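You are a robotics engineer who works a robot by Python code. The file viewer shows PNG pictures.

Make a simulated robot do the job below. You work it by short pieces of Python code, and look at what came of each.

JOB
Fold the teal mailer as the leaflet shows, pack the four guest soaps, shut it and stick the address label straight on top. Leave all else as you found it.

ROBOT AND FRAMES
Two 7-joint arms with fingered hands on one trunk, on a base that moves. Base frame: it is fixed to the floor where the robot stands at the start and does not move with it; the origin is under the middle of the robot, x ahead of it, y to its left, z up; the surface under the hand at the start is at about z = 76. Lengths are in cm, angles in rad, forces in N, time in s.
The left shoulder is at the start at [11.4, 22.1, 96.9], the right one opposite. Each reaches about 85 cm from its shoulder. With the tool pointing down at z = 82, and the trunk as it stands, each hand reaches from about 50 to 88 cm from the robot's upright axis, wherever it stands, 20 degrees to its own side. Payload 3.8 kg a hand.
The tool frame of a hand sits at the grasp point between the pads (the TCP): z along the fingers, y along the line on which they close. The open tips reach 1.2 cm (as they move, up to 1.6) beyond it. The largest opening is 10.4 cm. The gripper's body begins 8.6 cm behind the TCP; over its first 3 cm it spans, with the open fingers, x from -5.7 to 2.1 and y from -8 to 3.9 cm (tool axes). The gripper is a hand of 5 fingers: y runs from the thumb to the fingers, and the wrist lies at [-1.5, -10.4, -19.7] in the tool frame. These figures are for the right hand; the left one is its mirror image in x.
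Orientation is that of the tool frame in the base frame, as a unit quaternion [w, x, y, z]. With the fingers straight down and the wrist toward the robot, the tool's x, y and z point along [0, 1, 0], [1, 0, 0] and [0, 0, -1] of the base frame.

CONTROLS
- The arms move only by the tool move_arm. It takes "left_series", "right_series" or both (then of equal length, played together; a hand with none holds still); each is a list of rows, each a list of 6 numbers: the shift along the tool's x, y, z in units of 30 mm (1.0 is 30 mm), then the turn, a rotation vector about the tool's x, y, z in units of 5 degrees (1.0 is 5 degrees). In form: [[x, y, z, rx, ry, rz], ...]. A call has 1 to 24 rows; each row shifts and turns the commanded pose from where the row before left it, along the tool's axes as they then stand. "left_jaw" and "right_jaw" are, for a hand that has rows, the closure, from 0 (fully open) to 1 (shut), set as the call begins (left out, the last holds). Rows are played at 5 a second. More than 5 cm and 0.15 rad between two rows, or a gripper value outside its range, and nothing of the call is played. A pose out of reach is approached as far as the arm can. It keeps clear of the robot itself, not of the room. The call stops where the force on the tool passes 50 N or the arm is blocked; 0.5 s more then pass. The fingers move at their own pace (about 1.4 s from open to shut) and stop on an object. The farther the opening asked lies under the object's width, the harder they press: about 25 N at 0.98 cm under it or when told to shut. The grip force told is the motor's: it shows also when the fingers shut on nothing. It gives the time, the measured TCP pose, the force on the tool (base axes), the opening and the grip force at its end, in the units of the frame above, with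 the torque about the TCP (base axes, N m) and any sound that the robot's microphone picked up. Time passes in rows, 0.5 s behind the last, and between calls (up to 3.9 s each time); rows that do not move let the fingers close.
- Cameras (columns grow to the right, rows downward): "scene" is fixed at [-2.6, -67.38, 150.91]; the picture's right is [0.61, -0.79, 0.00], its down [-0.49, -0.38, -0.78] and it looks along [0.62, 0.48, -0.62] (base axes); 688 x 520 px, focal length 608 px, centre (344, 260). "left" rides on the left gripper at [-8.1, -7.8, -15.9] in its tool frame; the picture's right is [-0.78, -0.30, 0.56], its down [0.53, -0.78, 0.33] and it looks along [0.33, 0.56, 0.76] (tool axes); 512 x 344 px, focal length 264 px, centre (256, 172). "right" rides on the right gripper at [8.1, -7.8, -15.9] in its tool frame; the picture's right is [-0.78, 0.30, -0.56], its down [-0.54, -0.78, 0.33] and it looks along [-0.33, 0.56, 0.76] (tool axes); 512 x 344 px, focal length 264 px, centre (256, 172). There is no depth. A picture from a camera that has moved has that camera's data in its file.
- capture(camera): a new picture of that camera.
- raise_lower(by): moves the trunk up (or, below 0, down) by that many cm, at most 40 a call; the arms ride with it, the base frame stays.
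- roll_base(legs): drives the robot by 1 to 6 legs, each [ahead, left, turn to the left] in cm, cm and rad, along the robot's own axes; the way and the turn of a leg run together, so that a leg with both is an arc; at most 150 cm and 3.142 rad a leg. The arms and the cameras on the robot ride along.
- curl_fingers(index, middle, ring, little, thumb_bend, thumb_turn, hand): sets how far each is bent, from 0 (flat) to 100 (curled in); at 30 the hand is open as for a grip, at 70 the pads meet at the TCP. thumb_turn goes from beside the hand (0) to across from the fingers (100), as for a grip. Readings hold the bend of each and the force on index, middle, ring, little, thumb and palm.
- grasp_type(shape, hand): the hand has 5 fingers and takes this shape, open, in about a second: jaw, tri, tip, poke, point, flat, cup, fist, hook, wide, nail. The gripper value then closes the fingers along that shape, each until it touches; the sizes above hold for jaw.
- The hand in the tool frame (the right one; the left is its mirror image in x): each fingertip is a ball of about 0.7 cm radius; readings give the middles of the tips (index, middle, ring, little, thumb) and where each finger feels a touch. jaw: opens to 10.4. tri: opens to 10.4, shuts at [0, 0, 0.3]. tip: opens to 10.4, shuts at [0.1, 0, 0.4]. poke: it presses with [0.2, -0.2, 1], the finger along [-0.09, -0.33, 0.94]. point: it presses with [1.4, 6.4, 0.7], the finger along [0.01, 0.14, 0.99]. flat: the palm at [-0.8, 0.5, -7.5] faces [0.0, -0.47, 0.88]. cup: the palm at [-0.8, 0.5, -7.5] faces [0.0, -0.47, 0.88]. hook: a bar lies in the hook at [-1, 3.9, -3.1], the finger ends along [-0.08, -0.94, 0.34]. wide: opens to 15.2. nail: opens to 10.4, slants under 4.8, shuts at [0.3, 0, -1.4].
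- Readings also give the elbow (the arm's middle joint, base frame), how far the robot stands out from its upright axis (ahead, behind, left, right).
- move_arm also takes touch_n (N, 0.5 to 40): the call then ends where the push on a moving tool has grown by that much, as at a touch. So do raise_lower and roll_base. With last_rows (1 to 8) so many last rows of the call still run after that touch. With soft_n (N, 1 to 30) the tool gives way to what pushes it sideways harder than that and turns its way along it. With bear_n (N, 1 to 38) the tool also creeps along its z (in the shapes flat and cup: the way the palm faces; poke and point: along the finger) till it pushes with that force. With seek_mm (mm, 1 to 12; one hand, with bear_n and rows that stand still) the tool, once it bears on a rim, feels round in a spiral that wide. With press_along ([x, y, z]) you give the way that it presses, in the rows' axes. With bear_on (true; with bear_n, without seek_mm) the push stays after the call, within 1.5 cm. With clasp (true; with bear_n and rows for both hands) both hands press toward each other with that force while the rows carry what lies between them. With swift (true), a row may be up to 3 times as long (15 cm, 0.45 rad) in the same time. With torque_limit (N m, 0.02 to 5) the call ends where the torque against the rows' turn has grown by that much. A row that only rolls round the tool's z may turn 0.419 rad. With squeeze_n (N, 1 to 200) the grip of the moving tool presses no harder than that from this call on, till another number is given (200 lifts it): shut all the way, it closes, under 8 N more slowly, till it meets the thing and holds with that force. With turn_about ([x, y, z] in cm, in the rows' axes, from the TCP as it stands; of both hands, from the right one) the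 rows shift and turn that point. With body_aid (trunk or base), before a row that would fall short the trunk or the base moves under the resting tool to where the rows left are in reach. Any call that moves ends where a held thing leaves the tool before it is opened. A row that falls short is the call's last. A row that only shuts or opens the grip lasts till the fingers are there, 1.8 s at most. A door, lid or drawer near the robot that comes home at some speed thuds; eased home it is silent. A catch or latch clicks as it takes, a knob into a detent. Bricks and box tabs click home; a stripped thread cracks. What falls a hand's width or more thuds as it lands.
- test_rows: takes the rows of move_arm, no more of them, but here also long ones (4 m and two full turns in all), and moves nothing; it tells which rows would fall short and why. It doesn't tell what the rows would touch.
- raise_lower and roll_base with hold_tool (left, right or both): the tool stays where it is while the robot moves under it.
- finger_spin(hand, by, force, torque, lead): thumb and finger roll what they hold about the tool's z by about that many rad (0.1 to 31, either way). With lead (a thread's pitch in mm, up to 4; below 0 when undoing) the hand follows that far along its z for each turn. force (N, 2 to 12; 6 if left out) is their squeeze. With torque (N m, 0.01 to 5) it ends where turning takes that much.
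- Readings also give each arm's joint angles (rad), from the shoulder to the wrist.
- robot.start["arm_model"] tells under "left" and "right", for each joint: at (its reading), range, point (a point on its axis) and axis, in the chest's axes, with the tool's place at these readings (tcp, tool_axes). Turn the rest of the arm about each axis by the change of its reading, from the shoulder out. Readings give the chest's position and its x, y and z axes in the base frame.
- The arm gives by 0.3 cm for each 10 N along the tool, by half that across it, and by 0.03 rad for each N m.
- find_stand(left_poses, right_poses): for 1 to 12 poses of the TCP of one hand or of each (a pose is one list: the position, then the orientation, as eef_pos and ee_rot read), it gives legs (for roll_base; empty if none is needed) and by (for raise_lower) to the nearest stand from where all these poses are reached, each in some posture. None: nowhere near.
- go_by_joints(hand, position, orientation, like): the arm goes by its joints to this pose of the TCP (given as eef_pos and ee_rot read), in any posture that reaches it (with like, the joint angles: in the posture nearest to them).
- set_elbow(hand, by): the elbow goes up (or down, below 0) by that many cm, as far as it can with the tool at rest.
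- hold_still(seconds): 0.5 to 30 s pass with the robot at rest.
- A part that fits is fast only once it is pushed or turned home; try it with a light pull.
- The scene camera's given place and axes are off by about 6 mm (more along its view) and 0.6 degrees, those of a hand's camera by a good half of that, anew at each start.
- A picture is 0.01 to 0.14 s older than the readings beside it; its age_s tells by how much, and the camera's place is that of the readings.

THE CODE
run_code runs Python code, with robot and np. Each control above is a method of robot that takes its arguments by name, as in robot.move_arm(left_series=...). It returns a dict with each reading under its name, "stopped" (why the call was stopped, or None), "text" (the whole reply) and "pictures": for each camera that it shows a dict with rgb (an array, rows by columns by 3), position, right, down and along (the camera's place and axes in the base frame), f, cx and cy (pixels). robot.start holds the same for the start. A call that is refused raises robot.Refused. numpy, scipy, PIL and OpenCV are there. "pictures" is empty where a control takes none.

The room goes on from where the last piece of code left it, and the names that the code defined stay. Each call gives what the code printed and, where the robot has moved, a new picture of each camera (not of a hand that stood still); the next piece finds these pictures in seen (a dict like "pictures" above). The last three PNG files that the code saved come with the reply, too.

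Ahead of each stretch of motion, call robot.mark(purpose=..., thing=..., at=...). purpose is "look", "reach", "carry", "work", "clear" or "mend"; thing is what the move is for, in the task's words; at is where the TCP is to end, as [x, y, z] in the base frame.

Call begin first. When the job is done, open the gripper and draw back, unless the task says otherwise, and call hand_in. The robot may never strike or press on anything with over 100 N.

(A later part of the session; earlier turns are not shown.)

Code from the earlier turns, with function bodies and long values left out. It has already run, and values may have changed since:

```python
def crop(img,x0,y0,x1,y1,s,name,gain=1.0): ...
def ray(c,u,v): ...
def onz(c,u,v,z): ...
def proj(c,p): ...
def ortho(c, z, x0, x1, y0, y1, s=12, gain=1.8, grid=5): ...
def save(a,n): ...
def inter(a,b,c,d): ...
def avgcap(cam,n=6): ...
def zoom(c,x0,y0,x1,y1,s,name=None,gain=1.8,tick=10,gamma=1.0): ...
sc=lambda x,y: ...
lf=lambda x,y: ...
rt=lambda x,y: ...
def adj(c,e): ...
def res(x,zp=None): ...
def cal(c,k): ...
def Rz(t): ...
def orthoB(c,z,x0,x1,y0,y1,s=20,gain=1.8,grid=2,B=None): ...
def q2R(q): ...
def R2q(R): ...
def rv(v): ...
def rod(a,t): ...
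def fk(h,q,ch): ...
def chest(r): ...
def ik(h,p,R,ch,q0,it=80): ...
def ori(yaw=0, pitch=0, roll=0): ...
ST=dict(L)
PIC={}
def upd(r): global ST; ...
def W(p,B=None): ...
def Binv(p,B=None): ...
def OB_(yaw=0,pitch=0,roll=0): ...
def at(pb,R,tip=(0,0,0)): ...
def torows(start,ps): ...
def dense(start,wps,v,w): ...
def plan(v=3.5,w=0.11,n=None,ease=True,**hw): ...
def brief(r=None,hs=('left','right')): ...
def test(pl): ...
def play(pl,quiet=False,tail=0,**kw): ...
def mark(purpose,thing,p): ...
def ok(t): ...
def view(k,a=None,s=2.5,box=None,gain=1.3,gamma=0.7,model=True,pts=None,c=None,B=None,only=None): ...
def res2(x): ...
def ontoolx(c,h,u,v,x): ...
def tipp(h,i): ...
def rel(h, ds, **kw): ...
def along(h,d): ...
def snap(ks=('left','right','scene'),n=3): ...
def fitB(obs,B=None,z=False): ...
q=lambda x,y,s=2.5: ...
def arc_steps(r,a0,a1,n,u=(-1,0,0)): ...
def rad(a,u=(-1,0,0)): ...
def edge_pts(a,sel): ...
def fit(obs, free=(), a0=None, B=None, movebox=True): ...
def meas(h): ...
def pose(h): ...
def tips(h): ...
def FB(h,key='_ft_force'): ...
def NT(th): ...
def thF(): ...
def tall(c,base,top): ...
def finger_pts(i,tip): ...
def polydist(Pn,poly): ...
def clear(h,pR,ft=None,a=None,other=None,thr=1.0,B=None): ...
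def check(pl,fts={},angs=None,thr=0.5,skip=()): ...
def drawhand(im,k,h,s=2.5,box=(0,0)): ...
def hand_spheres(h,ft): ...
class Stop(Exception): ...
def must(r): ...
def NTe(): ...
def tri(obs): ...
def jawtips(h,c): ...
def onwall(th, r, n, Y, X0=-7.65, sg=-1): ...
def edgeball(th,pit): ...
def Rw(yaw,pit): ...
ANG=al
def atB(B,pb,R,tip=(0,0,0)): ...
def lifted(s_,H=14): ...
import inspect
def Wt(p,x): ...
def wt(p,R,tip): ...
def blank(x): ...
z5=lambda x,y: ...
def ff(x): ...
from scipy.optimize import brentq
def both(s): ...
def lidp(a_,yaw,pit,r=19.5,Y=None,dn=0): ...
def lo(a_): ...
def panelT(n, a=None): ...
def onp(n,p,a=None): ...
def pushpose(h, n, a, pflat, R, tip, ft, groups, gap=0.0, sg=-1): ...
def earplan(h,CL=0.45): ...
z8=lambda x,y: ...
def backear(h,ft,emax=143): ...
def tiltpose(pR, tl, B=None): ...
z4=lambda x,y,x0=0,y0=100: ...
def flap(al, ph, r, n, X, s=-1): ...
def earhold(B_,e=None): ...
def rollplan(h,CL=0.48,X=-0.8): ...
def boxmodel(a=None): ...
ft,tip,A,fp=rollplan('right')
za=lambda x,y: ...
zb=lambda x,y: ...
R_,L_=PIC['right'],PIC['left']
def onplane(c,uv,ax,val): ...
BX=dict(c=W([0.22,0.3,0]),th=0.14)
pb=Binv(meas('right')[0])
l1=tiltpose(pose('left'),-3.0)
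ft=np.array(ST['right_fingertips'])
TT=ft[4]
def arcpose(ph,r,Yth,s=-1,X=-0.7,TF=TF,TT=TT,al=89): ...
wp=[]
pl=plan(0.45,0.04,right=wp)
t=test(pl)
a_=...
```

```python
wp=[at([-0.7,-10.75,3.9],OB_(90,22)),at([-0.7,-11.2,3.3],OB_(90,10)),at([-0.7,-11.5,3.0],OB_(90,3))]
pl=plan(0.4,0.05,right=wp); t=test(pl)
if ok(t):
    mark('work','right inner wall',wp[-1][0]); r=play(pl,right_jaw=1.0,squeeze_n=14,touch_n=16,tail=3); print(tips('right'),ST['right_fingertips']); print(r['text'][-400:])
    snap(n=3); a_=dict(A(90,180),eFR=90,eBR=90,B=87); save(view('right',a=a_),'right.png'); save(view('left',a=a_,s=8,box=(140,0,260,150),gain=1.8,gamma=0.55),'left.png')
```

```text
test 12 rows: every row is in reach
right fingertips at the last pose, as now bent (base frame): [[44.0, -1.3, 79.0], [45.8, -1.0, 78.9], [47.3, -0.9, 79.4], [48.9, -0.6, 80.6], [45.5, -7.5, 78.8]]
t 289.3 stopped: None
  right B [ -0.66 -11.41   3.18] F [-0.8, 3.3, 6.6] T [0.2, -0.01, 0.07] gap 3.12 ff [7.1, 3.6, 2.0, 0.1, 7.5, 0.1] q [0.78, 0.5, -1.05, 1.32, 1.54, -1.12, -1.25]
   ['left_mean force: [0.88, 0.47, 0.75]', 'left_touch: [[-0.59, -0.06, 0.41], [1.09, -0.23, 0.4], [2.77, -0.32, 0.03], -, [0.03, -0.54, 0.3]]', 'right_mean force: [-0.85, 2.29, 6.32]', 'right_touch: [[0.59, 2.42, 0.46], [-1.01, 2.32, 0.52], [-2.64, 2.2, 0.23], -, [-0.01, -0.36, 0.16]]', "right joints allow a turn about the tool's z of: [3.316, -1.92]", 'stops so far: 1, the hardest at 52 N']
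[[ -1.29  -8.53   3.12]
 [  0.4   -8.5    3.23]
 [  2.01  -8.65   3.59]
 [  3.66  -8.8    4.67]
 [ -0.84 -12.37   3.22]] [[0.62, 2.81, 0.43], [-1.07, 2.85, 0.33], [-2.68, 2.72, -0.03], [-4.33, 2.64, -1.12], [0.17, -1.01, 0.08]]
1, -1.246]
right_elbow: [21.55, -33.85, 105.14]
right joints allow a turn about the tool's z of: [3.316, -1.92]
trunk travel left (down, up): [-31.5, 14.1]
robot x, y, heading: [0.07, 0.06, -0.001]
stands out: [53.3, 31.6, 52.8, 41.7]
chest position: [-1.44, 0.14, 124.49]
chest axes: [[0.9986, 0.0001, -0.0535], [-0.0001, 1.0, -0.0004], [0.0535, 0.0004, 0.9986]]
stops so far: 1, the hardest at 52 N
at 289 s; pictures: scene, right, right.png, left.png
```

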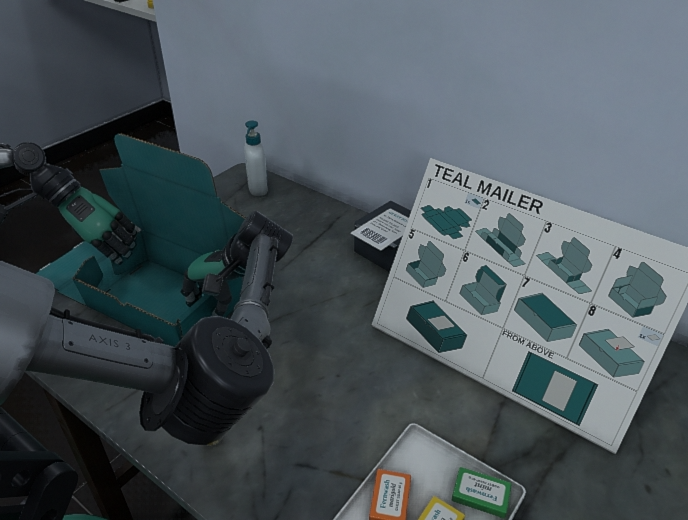

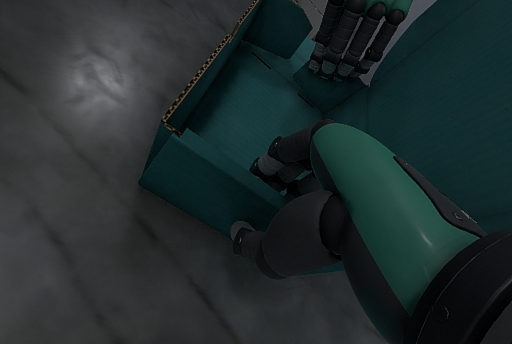

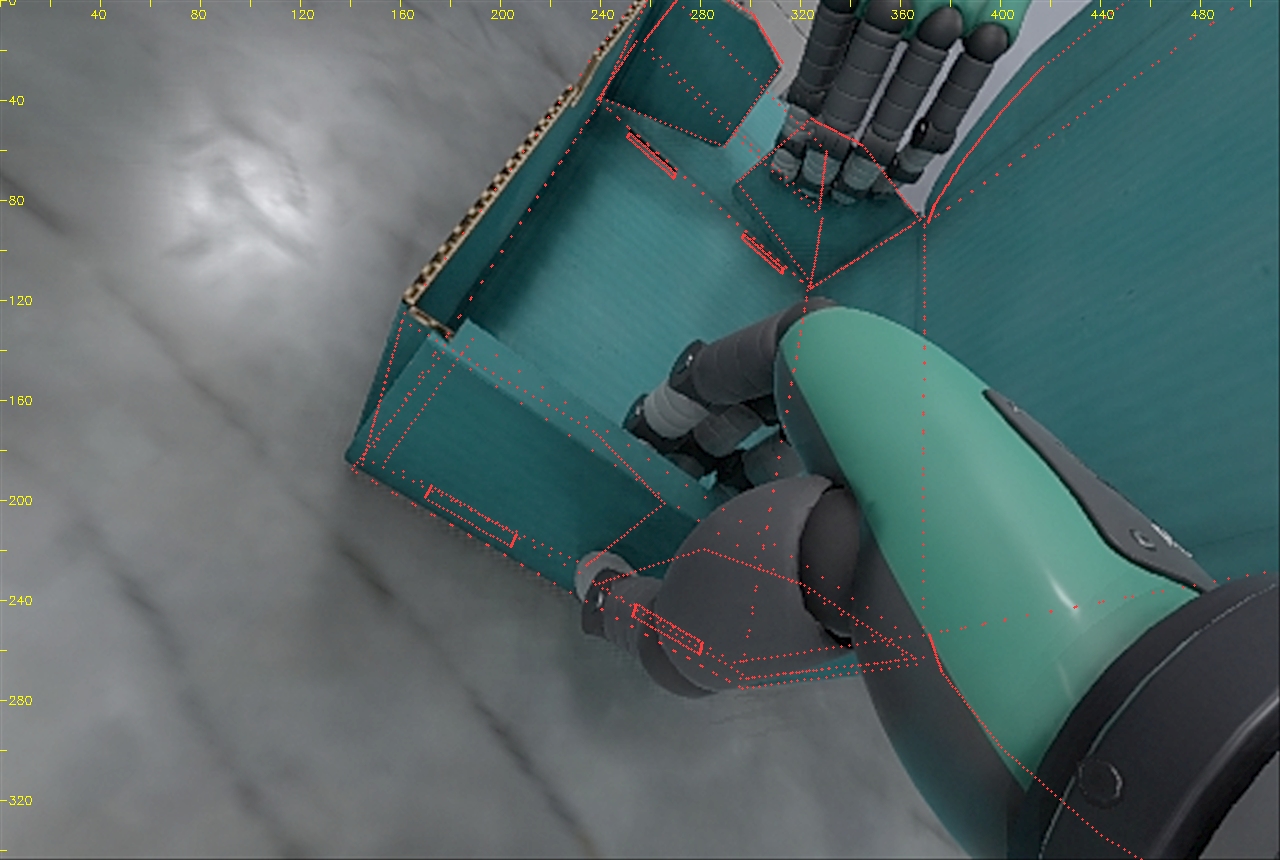

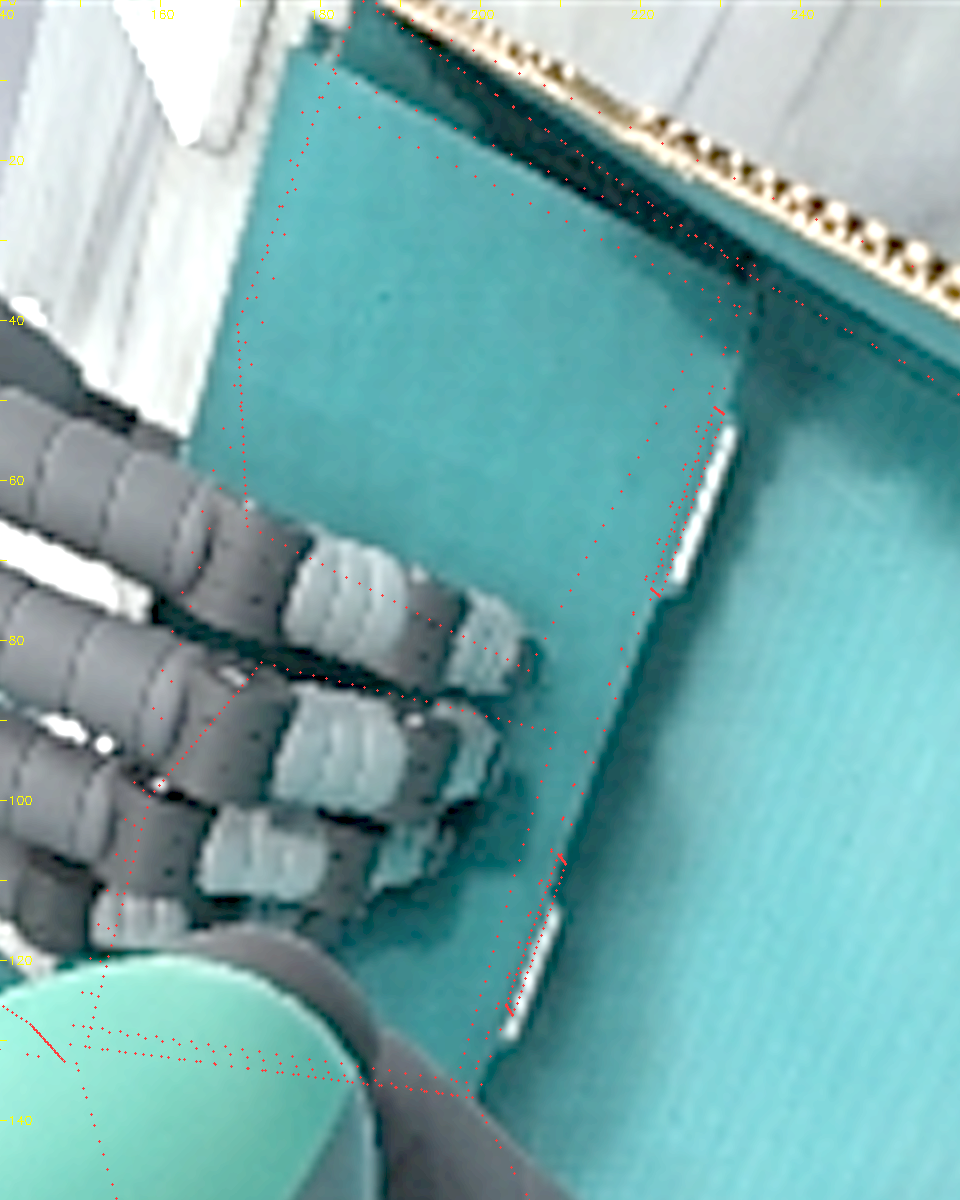

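```python
snap(n=6); R_,L_=PIC['right'],PIC['left']
save(zoom(R_,130,100,250,200,10,None,1.6,10,0.6),'a.png')
for n,ur,ul in [('inner crease corner',q(470,320),zb(290,46)),('outer top corner',q(433,336),zb(313,22))]:
    p=tri([(R_,ur),(L_,ul)]); print(n,np.round(Binv(p),2),np.round(proj(R_,p)-ur,1),np.round(proj(L_,p)-ul,1))
print('bottom',onplane(R_,q(346,458),2,-0.15),'front top',onplane(R_,q(404,300),2,7.2))
save(view('left',a=a_),'left.png'); brief()
```

```text
inner crease corner [ -7.81 -11.13   7.83] [-1.5 -0.9] [-0.3  0.8]
outer top corner [ -8.21 -11.74   7.47] [-1.2 -0.8] [-0.2  0.7]
bottom [ -8.09 -11.53  -0.15] front top [ -9.01 -11.18   7.2 ]
t 289.3 stopped: None
  left B [ 2.02 12.53  4.37] F [1.0, -0.1, 1.0] T [0.02, -0.08, 0.03] gap 0.0 ff [11.9, 1.9, 1.5, 0.0, 15.9, 0.0] q [0.41, 0.97, -0.76, 1.7, 1.59, -0.85, -1.62]
  right B [ -0.66 -11.41   3.18] F [-0.8, 3.3, 6.6] T [0.2, -0.01, 0.07] gap 3.12 ff [7.1, 3.6, 2.0, 0.1, 7.5, 0.1] q [0.78, 0.5, -1.05, 1.32, 1.54, -1.12, -1.25]
at 289 s; pictures: a.png, left.png
```

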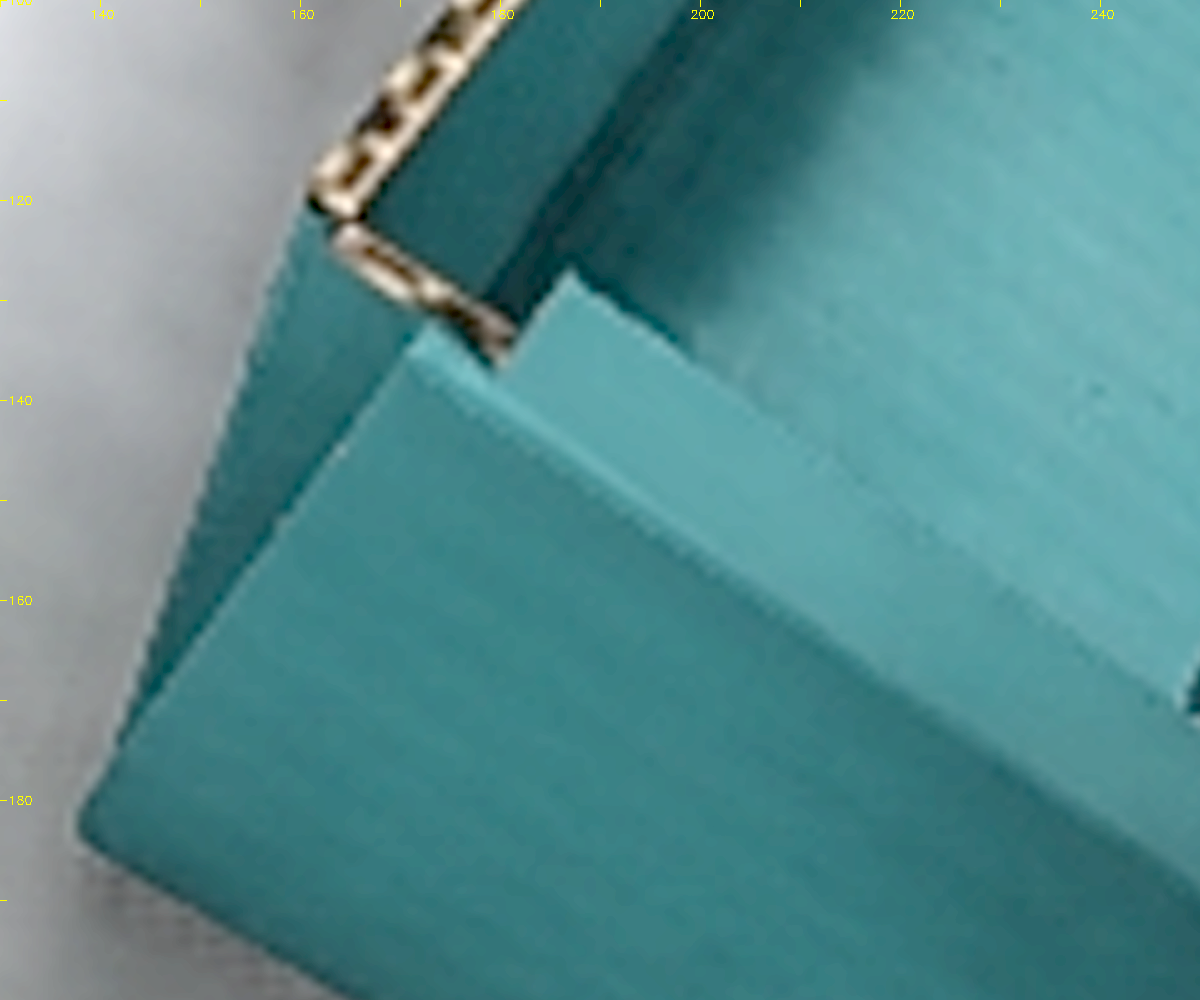

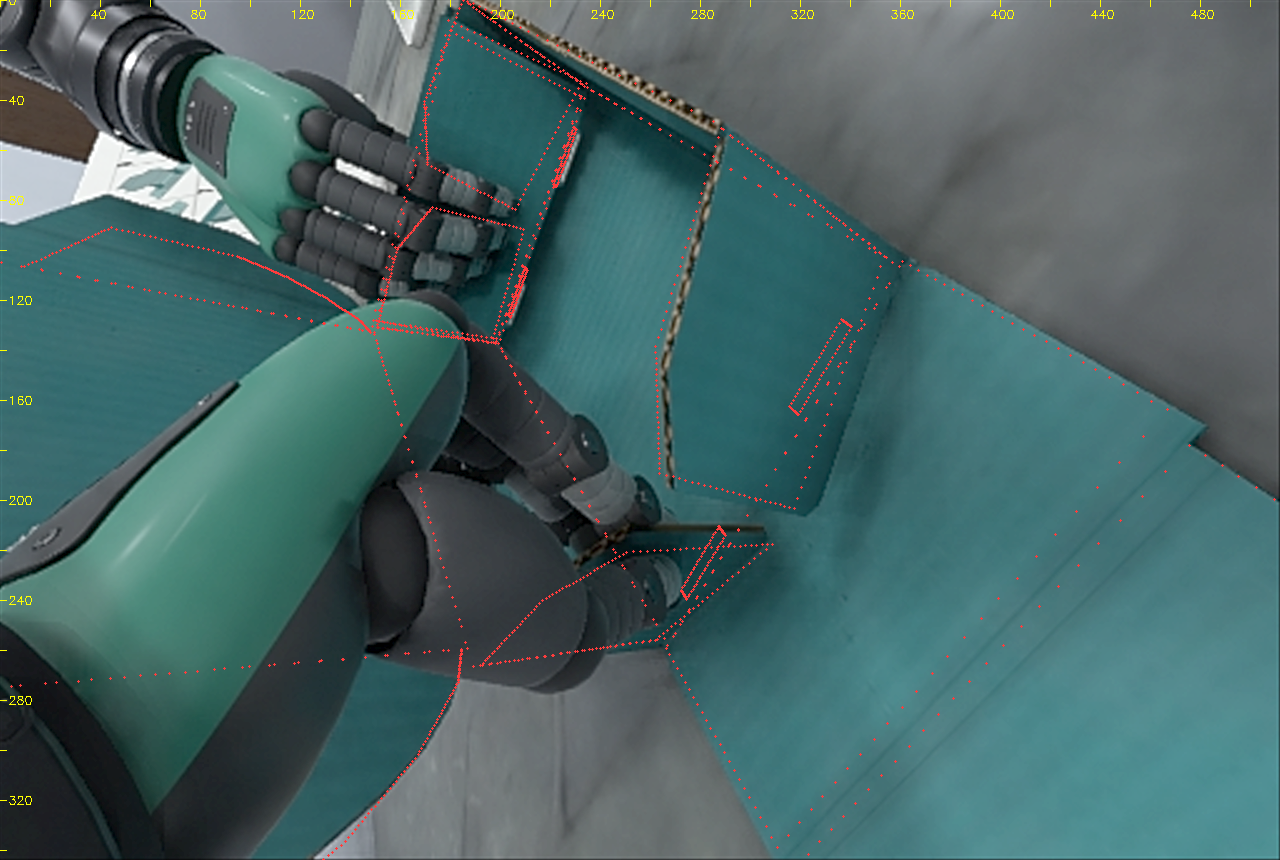

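```python
pb=Binv(pose('right')[0])
pl=plan(0.1,0.05,n=8,right=[at(pb+[0,-0.55,-0.15],OB_(90,2))])
r=play(pl,right_jaw=1.0,squeeze_n=28,tail=3); print(tips('right'),ST['right_fingertips'],ST['right_gripper_force'])
snap(n=4); save(zoom(PIC['right'],130,90,250,190,10,None,1.6,10,0.6),'a.png'); save(view('left',a=a_,s=8,box=(140,0,260,150),gain=1.8,gamma=0.55),'left.png')
```

```text
t 291.6 stopped: None
  right B [ -0.58 -12.03   2.95] F [-0.2, 4.6, 6.6] T [0.21, 0.02, 0.11] gap 2.86 ff [12.7, 6.3, 2.7, 0.1, 16.2, 0.0] q [0.79, 0.5, -1.05, 1.32, 1.53, -1.13, -1.24]
   ['left_mean force: [0.4, -0.49, 0.98]', 'left_touch: [[-0.62, -0.19, 0.41], [1.09, -0.2, 0.39], [2.69, -0.18, 0.05], -, [0.04, -0.37, 0.25]]', 'right_mean force: [-0.21, 4.41, 6.92]', 'right_touch: [[0.51, 2.27, 0.52], [-1.08, 2.22, 0.39], [-2.69, 2.15, 0.08], -, [0.0, -0.2, 0.11]]', "right joints allow a turn about the tool's z of: [3.316, -1.92]", 'stops so far: 1, the hardest at 52 N']
[[ -1.23  -9.25   2.91]
 [  0.51  -9.28   2.95]
 [  2.06  -9.35   3.39]
 [  3.64  -9.54   4.42]
 [ -0.58 -12.65   3.11]] [[0.65, 2.7, 0.35], [-1.09, 2.67, 0.31], [-2.64, 2.61, -0.13], [-4.22, 2.46, -1.16], [0.01, -0.69, 0.0]] 25.2
at 292 s; pictures: scene, right, a.png, left.png
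```

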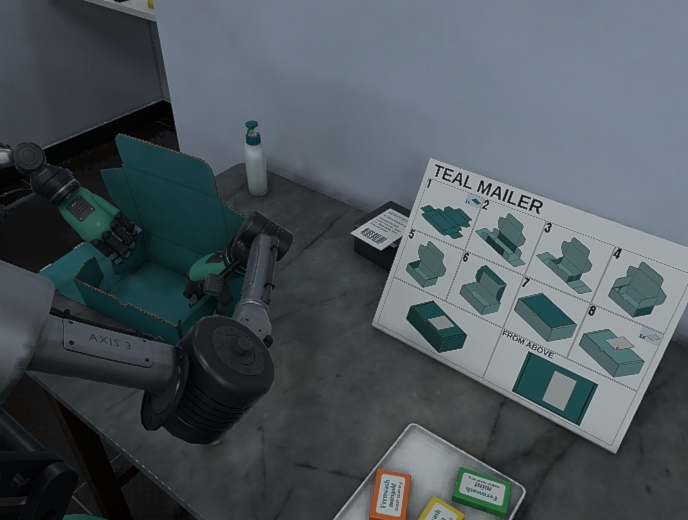

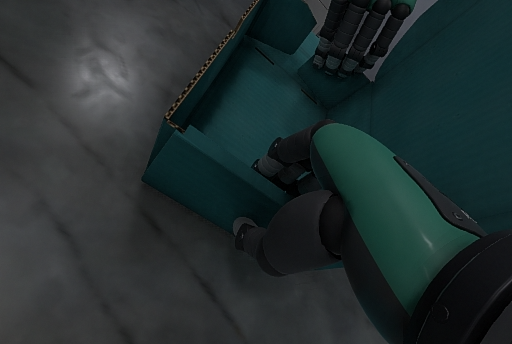

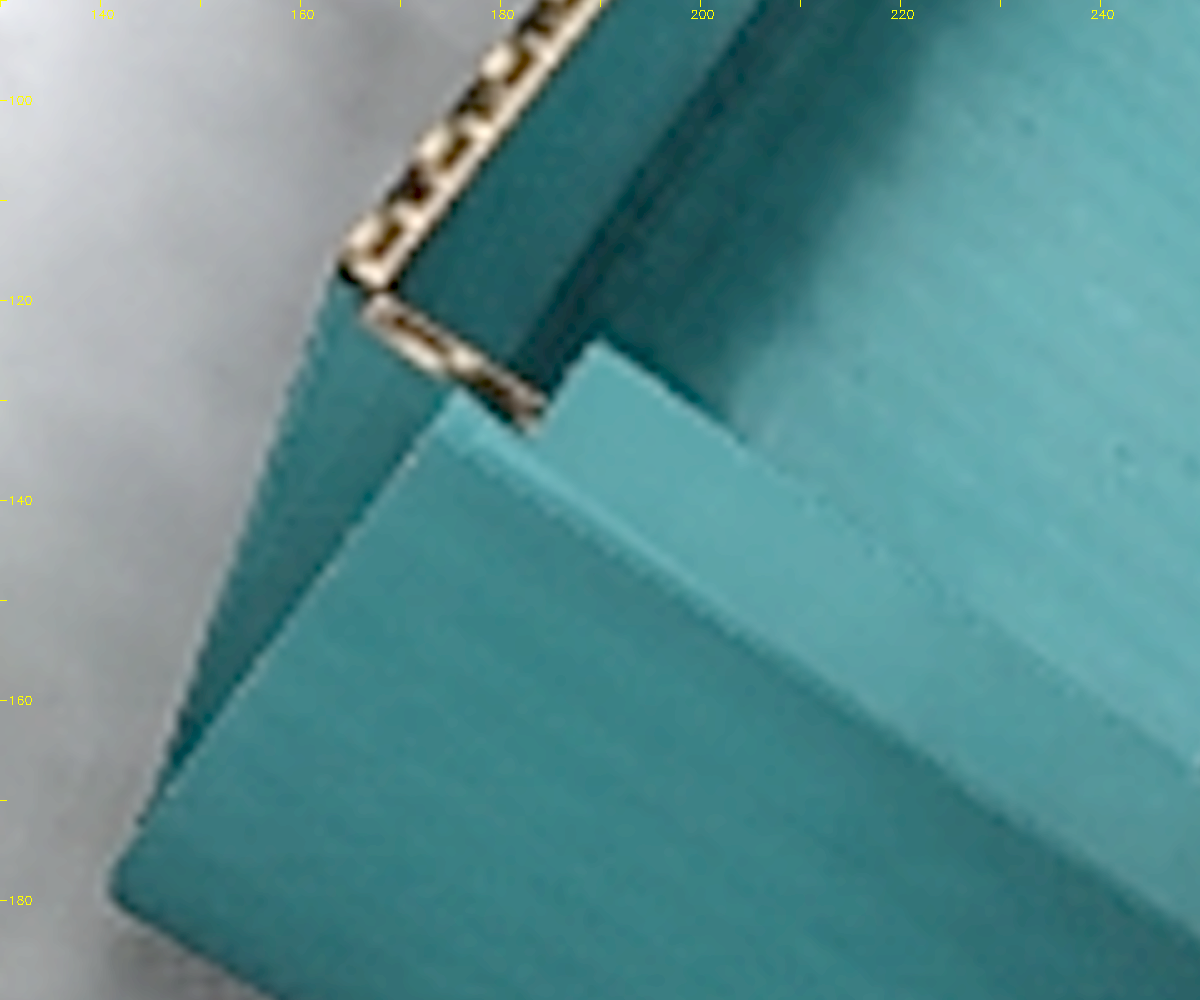

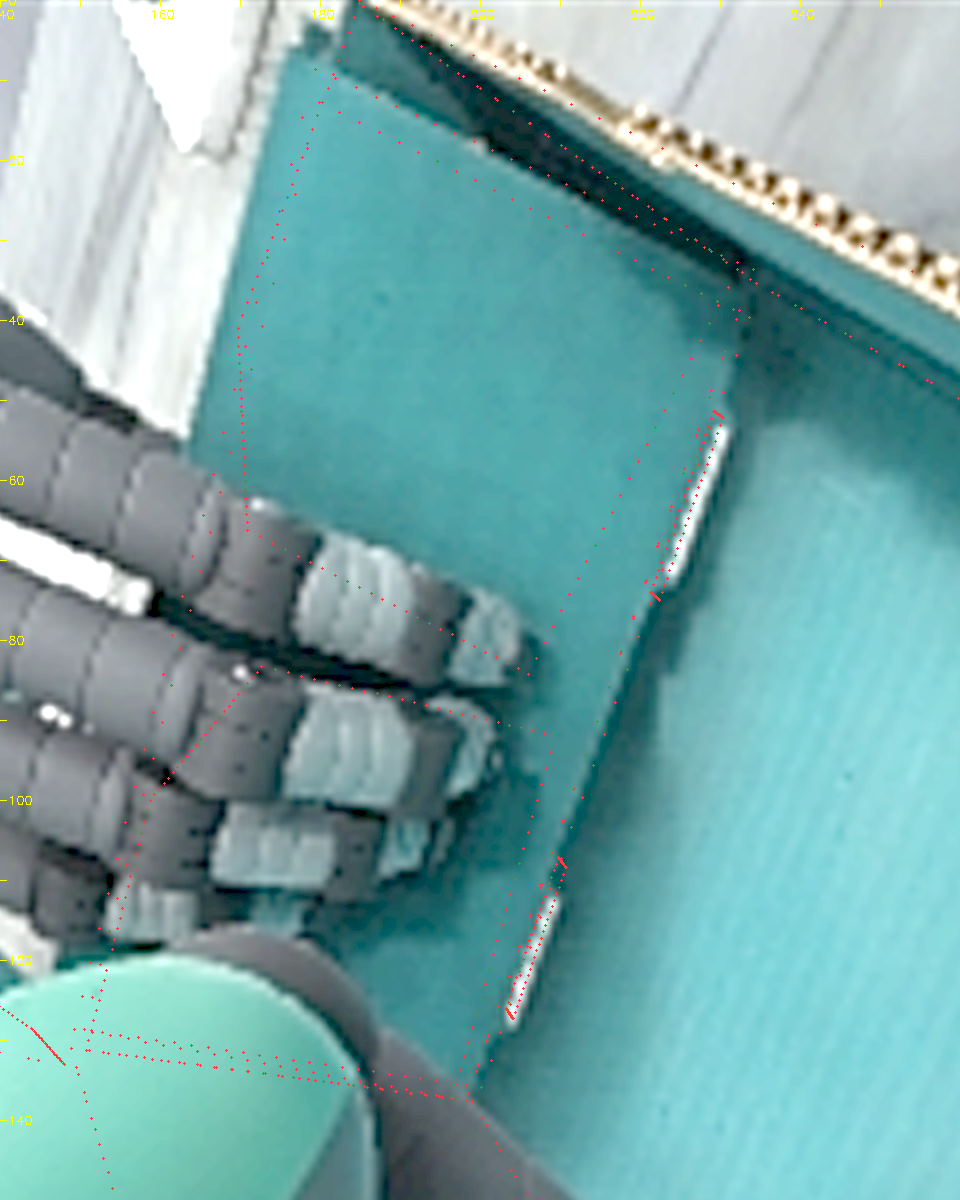

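```python
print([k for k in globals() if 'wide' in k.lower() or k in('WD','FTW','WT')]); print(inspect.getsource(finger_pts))
ANG.update(oR=88,sR=62,iR=102,eFR=90,eBR=90,F=83,B=84); ANG.pop('phR',None)
p0=Binv(meas('left')[0]); R0=meas('left')[1]
wp=[(W(p0+[0.3,0,0.4]),R0),(W(p0+[-0.6,0.6,4.6]),R0),at([-0.6,15.2,9.6],OB_(-35,0,-22)),at([-0.6,16.6,6.6],OB_(0,0,-30))]
pl=plan(2.2,0.125,left=wp); pl['left']=[wp[0],wp[0]]+pl['left'][1:]
ft=jawtips('left',0.4); check(pl,{'left':ft},ANG,0.7); t=test(pl)
if ok(t):
    mark('reach','front and back wall',wp[-1][0]); r=must(play(pl,left_jaw=0.4))
    r=upd(robot.grasp_type(shape='wide',hand='left')); brief(r); print(ST['left_fingertips'],ST['left_bend'],tips('left'))
    snap(n=3); save(view('left'),'left.png'); save(view('right'),'right.png'); save(view('scene',s=5,box=(20,180,280,400)),'z.png')
```

```text
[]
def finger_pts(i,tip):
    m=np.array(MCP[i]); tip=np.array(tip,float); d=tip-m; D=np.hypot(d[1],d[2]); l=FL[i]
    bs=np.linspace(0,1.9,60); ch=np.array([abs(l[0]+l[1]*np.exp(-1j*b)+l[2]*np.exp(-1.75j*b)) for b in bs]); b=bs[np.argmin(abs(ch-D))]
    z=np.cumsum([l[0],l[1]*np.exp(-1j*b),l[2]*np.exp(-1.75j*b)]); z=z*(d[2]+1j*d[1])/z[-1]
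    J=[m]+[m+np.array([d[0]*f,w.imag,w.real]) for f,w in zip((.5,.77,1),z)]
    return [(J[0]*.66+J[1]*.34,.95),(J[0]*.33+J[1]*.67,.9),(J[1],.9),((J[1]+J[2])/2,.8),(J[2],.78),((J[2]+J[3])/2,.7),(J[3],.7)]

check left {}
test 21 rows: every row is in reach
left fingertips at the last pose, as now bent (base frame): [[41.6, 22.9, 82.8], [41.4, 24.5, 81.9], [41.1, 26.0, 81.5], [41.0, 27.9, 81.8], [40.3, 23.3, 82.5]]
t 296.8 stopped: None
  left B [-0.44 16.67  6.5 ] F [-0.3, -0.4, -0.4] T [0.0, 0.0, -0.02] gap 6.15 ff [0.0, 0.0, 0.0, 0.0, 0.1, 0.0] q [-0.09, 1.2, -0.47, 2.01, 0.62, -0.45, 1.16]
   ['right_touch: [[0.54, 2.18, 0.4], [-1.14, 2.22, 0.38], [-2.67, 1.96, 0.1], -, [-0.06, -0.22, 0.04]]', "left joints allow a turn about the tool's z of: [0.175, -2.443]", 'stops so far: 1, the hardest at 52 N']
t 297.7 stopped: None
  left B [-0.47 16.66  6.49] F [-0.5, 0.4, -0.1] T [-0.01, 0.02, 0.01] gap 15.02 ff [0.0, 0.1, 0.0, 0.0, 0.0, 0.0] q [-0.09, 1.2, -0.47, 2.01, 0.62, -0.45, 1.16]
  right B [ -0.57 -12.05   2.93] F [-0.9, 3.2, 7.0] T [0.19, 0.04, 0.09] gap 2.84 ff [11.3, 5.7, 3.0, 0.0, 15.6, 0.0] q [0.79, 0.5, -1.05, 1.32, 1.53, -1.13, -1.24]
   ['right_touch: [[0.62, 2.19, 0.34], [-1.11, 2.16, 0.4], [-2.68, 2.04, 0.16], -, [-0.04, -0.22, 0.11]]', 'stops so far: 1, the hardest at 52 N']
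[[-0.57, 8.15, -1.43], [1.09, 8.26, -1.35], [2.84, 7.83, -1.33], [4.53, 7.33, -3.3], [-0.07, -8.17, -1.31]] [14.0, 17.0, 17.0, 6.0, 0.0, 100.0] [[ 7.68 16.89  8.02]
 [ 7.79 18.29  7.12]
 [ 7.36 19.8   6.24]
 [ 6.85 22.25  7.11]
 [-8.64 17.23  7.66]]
at 298 s; pictures: scene, left, left.png, right.png, z.png
```

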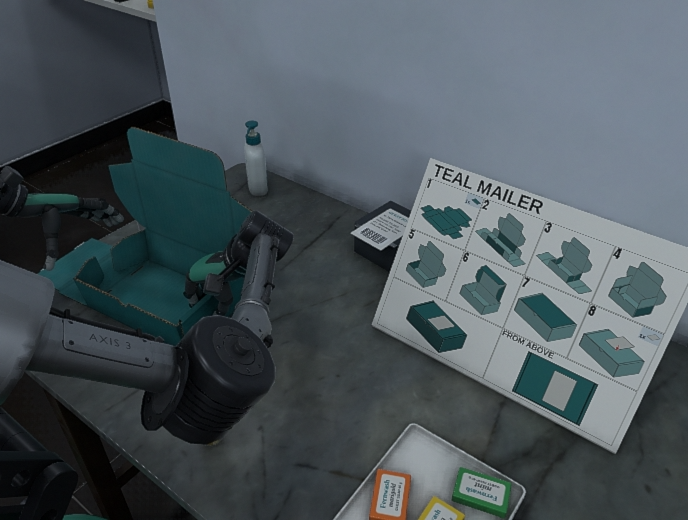

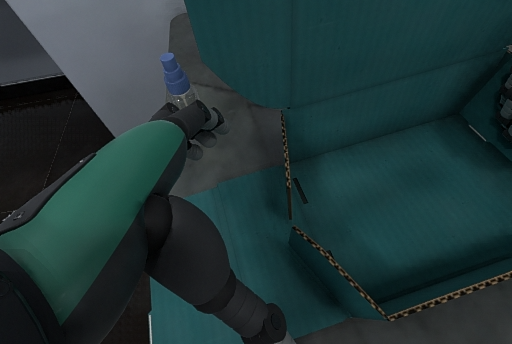

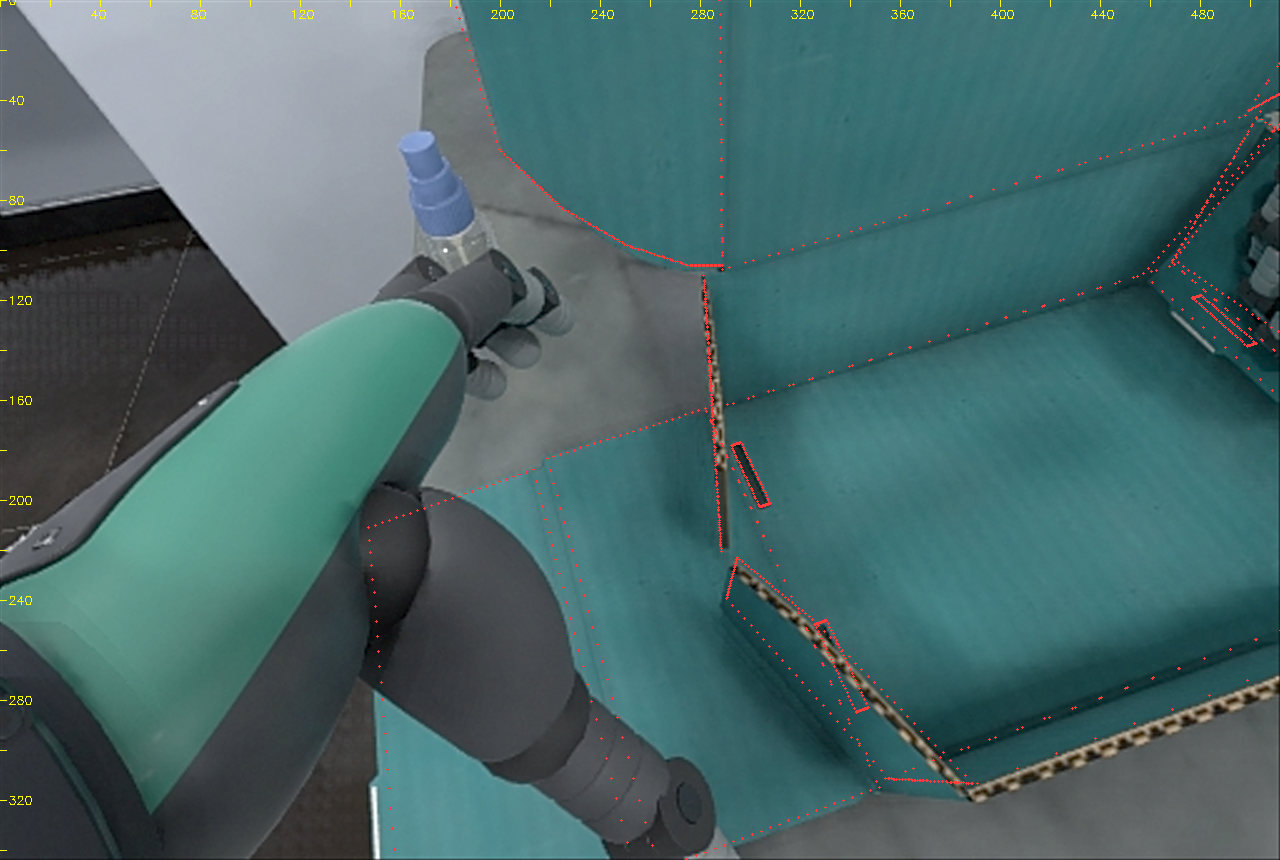

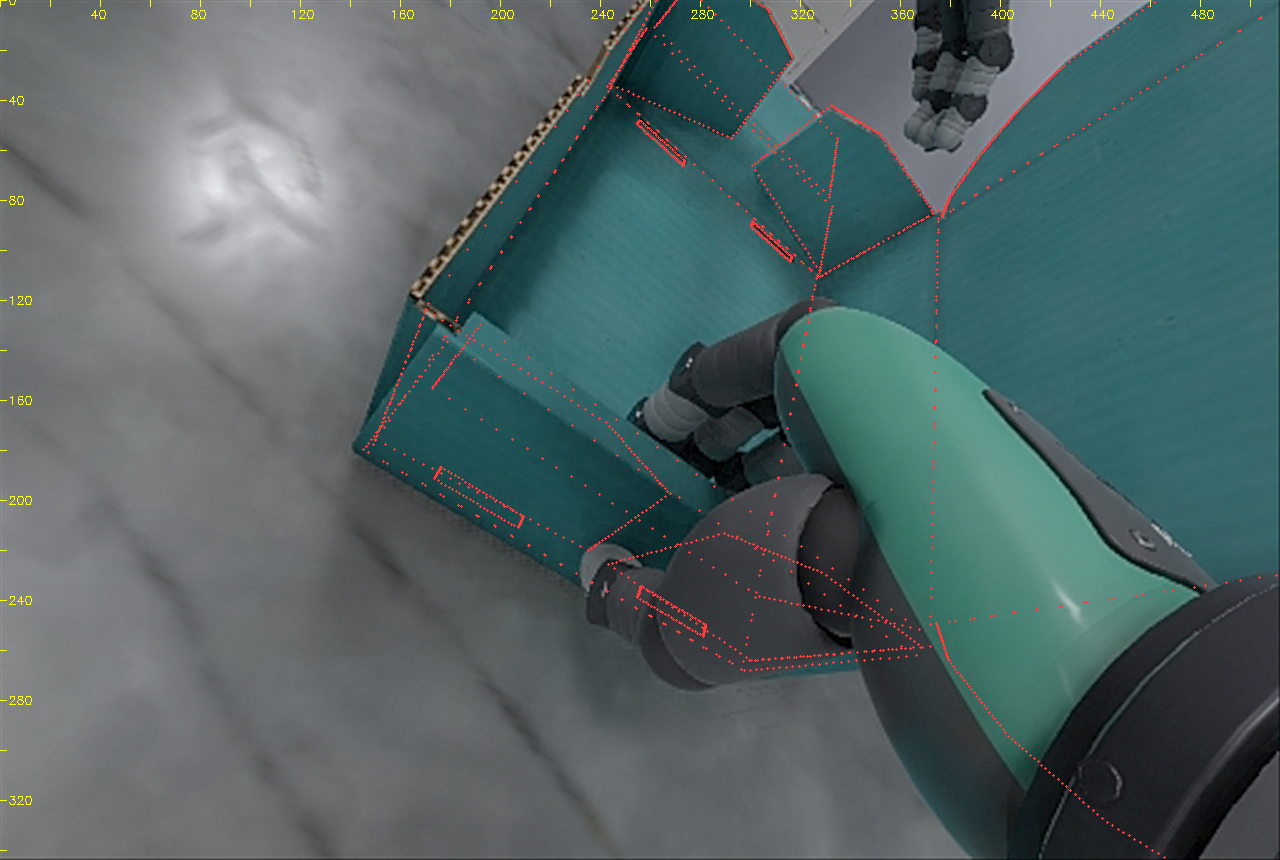

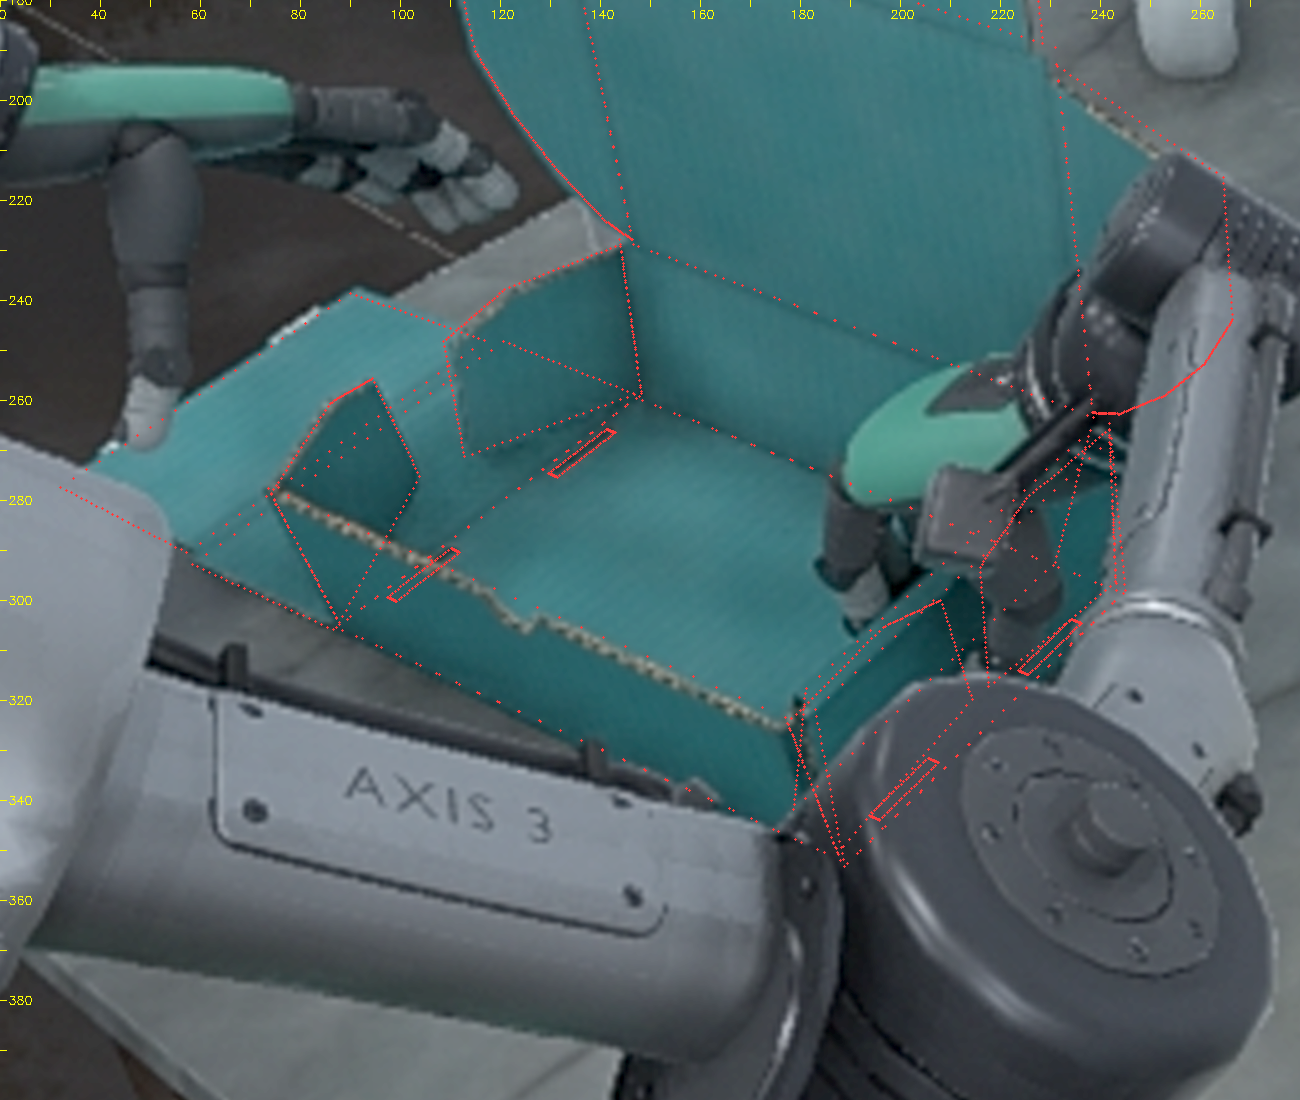

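```python
import inspect
snap()
save(view('scene',s=3,box=(150,100,500,380)),'a.png')
save(view('left'),'b.png')
save(view('right'),'c.png')
brief(None) if False else None
for h in ('left','right'):
    print(h,np.round(Binv(pose(h)[0]),2),np.round(tips(h),2).tolist(),ST[h+'_ft_force'])
print([k for k in ST])
```

```text
left [-0.47 16.66  6.49] [[7.68, 16.89, 8.02], [7.79, 18.29, 7.12], [7.36, 19.8, 6.24], [6.85, 22.25, 7.11], [-8.64, 17.23, 7.66]] [-0.5, 0.4, -0.1]
right [ -0.57 -12.05   2.93] [[-1.19, -9.35, 2.94], [0.57, -9.37, 2.98], [2.07, -9.49, 3.35], [3.56, -9.62, 4.43], [-0.62, -12.71, 3.08]] [-0.9, 3.2, 7.0]
['stopped', 'text', 't', 'left_eef_pos', 'left_ee_rot', 'left_ft_force', 'left_torque', 'left_finger_gap', 'left_gripper_force', 'left_shape', 'left_bend', 'left_finger forces', 'left_fingertips', 'left_joint angles', 'left_elbow', 'right_eef_pos', 'right_ee_rot', 'right_ft_force', 'right_torque', 'right_finger_gap', 'right_gripper_force', 'right_shape', 'right_bend', 'right_finger forces', 'right_fingertips', 'right_joint angles', 'right_elbow', 'trunk travel left (down, up)', 'robot x, y, heading', 'stands out', 'chest position', 'chest axes', 'pictures', "left joints allow a turn about the tool's z of", "right joints allow a turn about the tool's z of", 'left_mean force', 'left_still pressing with', 'left_touch', 'right_mean force', 'right_touch', 'stopped in row 8 (right hand)', 'stopped in row 6 (left hand)', 'right_still pressing with', 'stops so far', 'stopped in row 10 (right hand)']
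at 298 s; pictures: a.png, b.png, c.png
```

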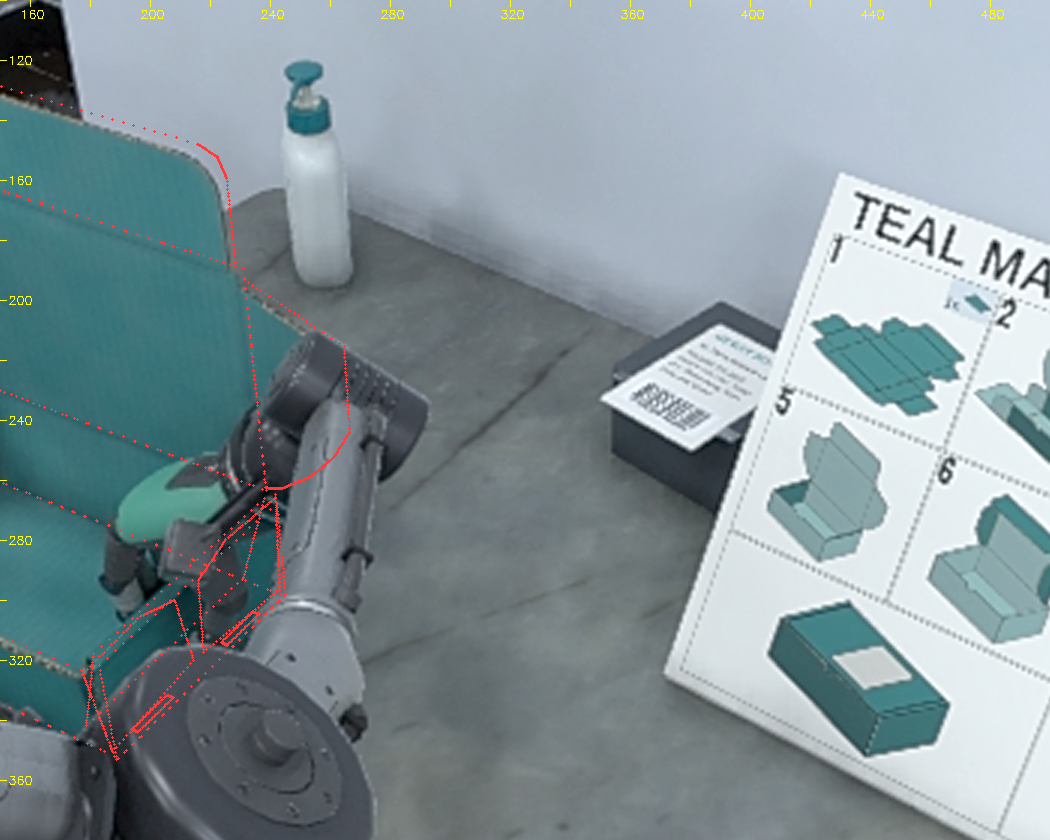

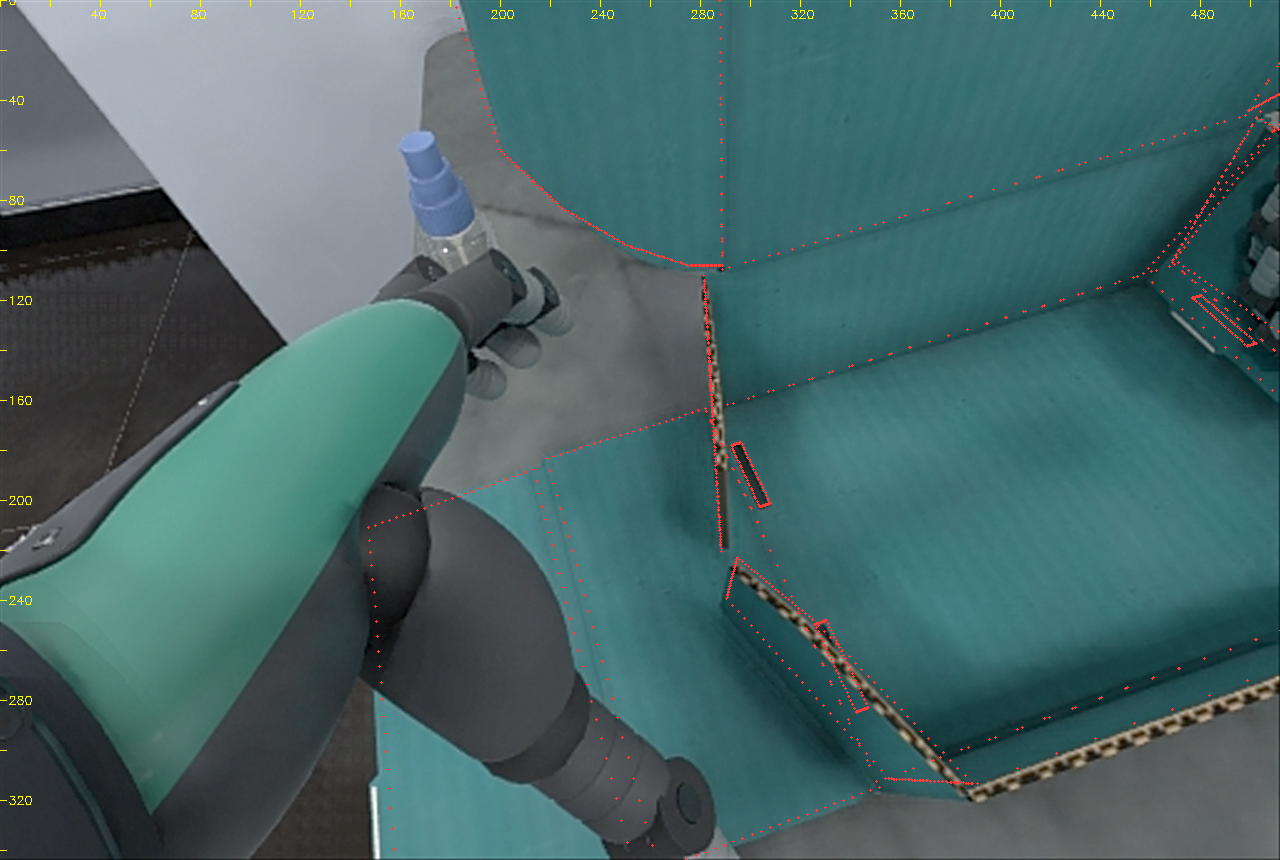

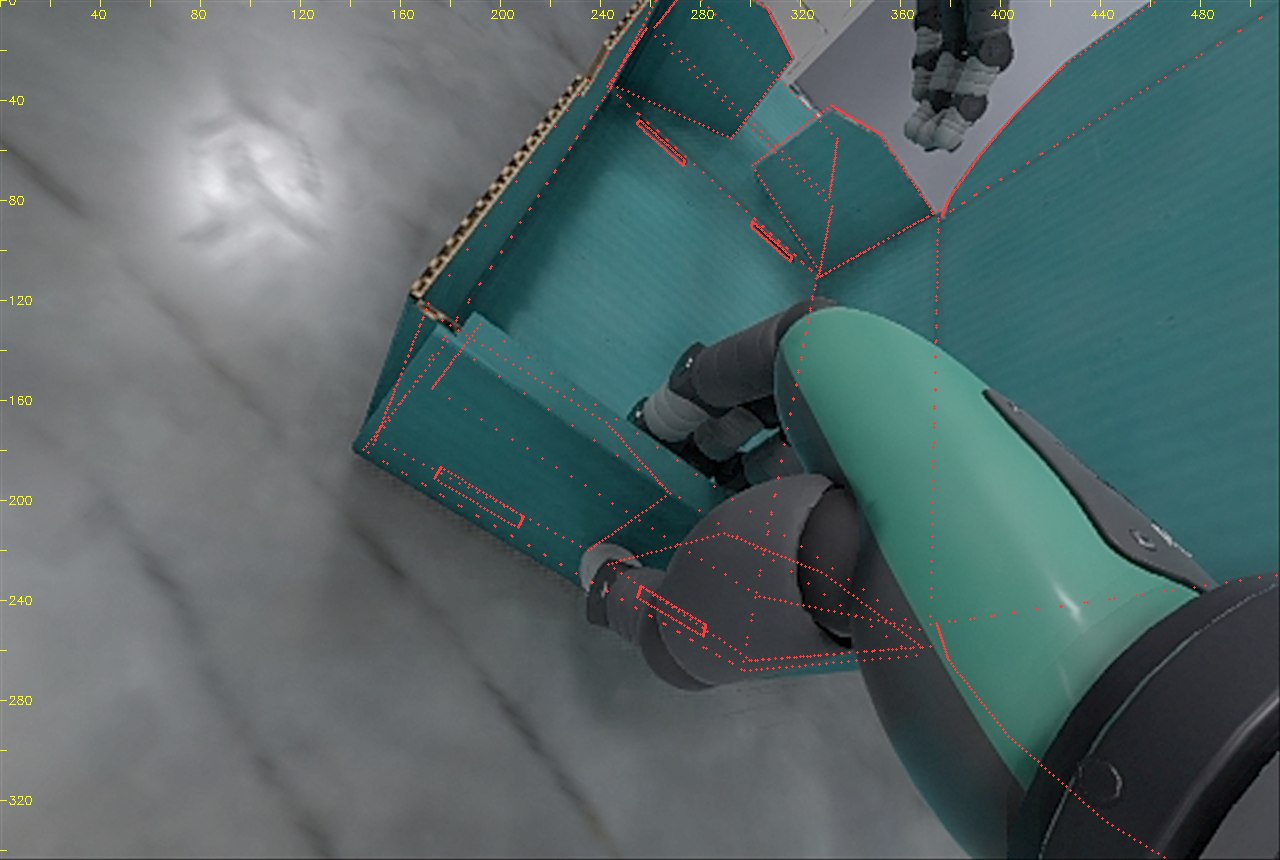

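```python
save(view('left',s=9,box=(420,20,512,170),model=False,gain=1.6),'a.png')
save(view('left',s=9,box=(420,20,512,170),model=True,gain=1.6),'b.png')
save(view('right',s=7,box=(130,100,300,250),model=False,gain=1.6),'c.png')
print(ST['right_finger forces'],ST['right_touch'],ST['right_gripper_force'],ST['right_bend'])
```

```text
[11.3, 5.7, 3.0, 0.0, 15.6, 0.0] [[0.62, 2.19, 0.34], [-1.11, 2.16, 0.4], [-2.68, 2.04, 0.16], None, [-0.04, -0.22, 0.11]] 24.8 [56.0, 56.0, 57.0, 59.0, 65.0, 100.0]
at 298 s; pictures: a.png, b.png, c.png
```

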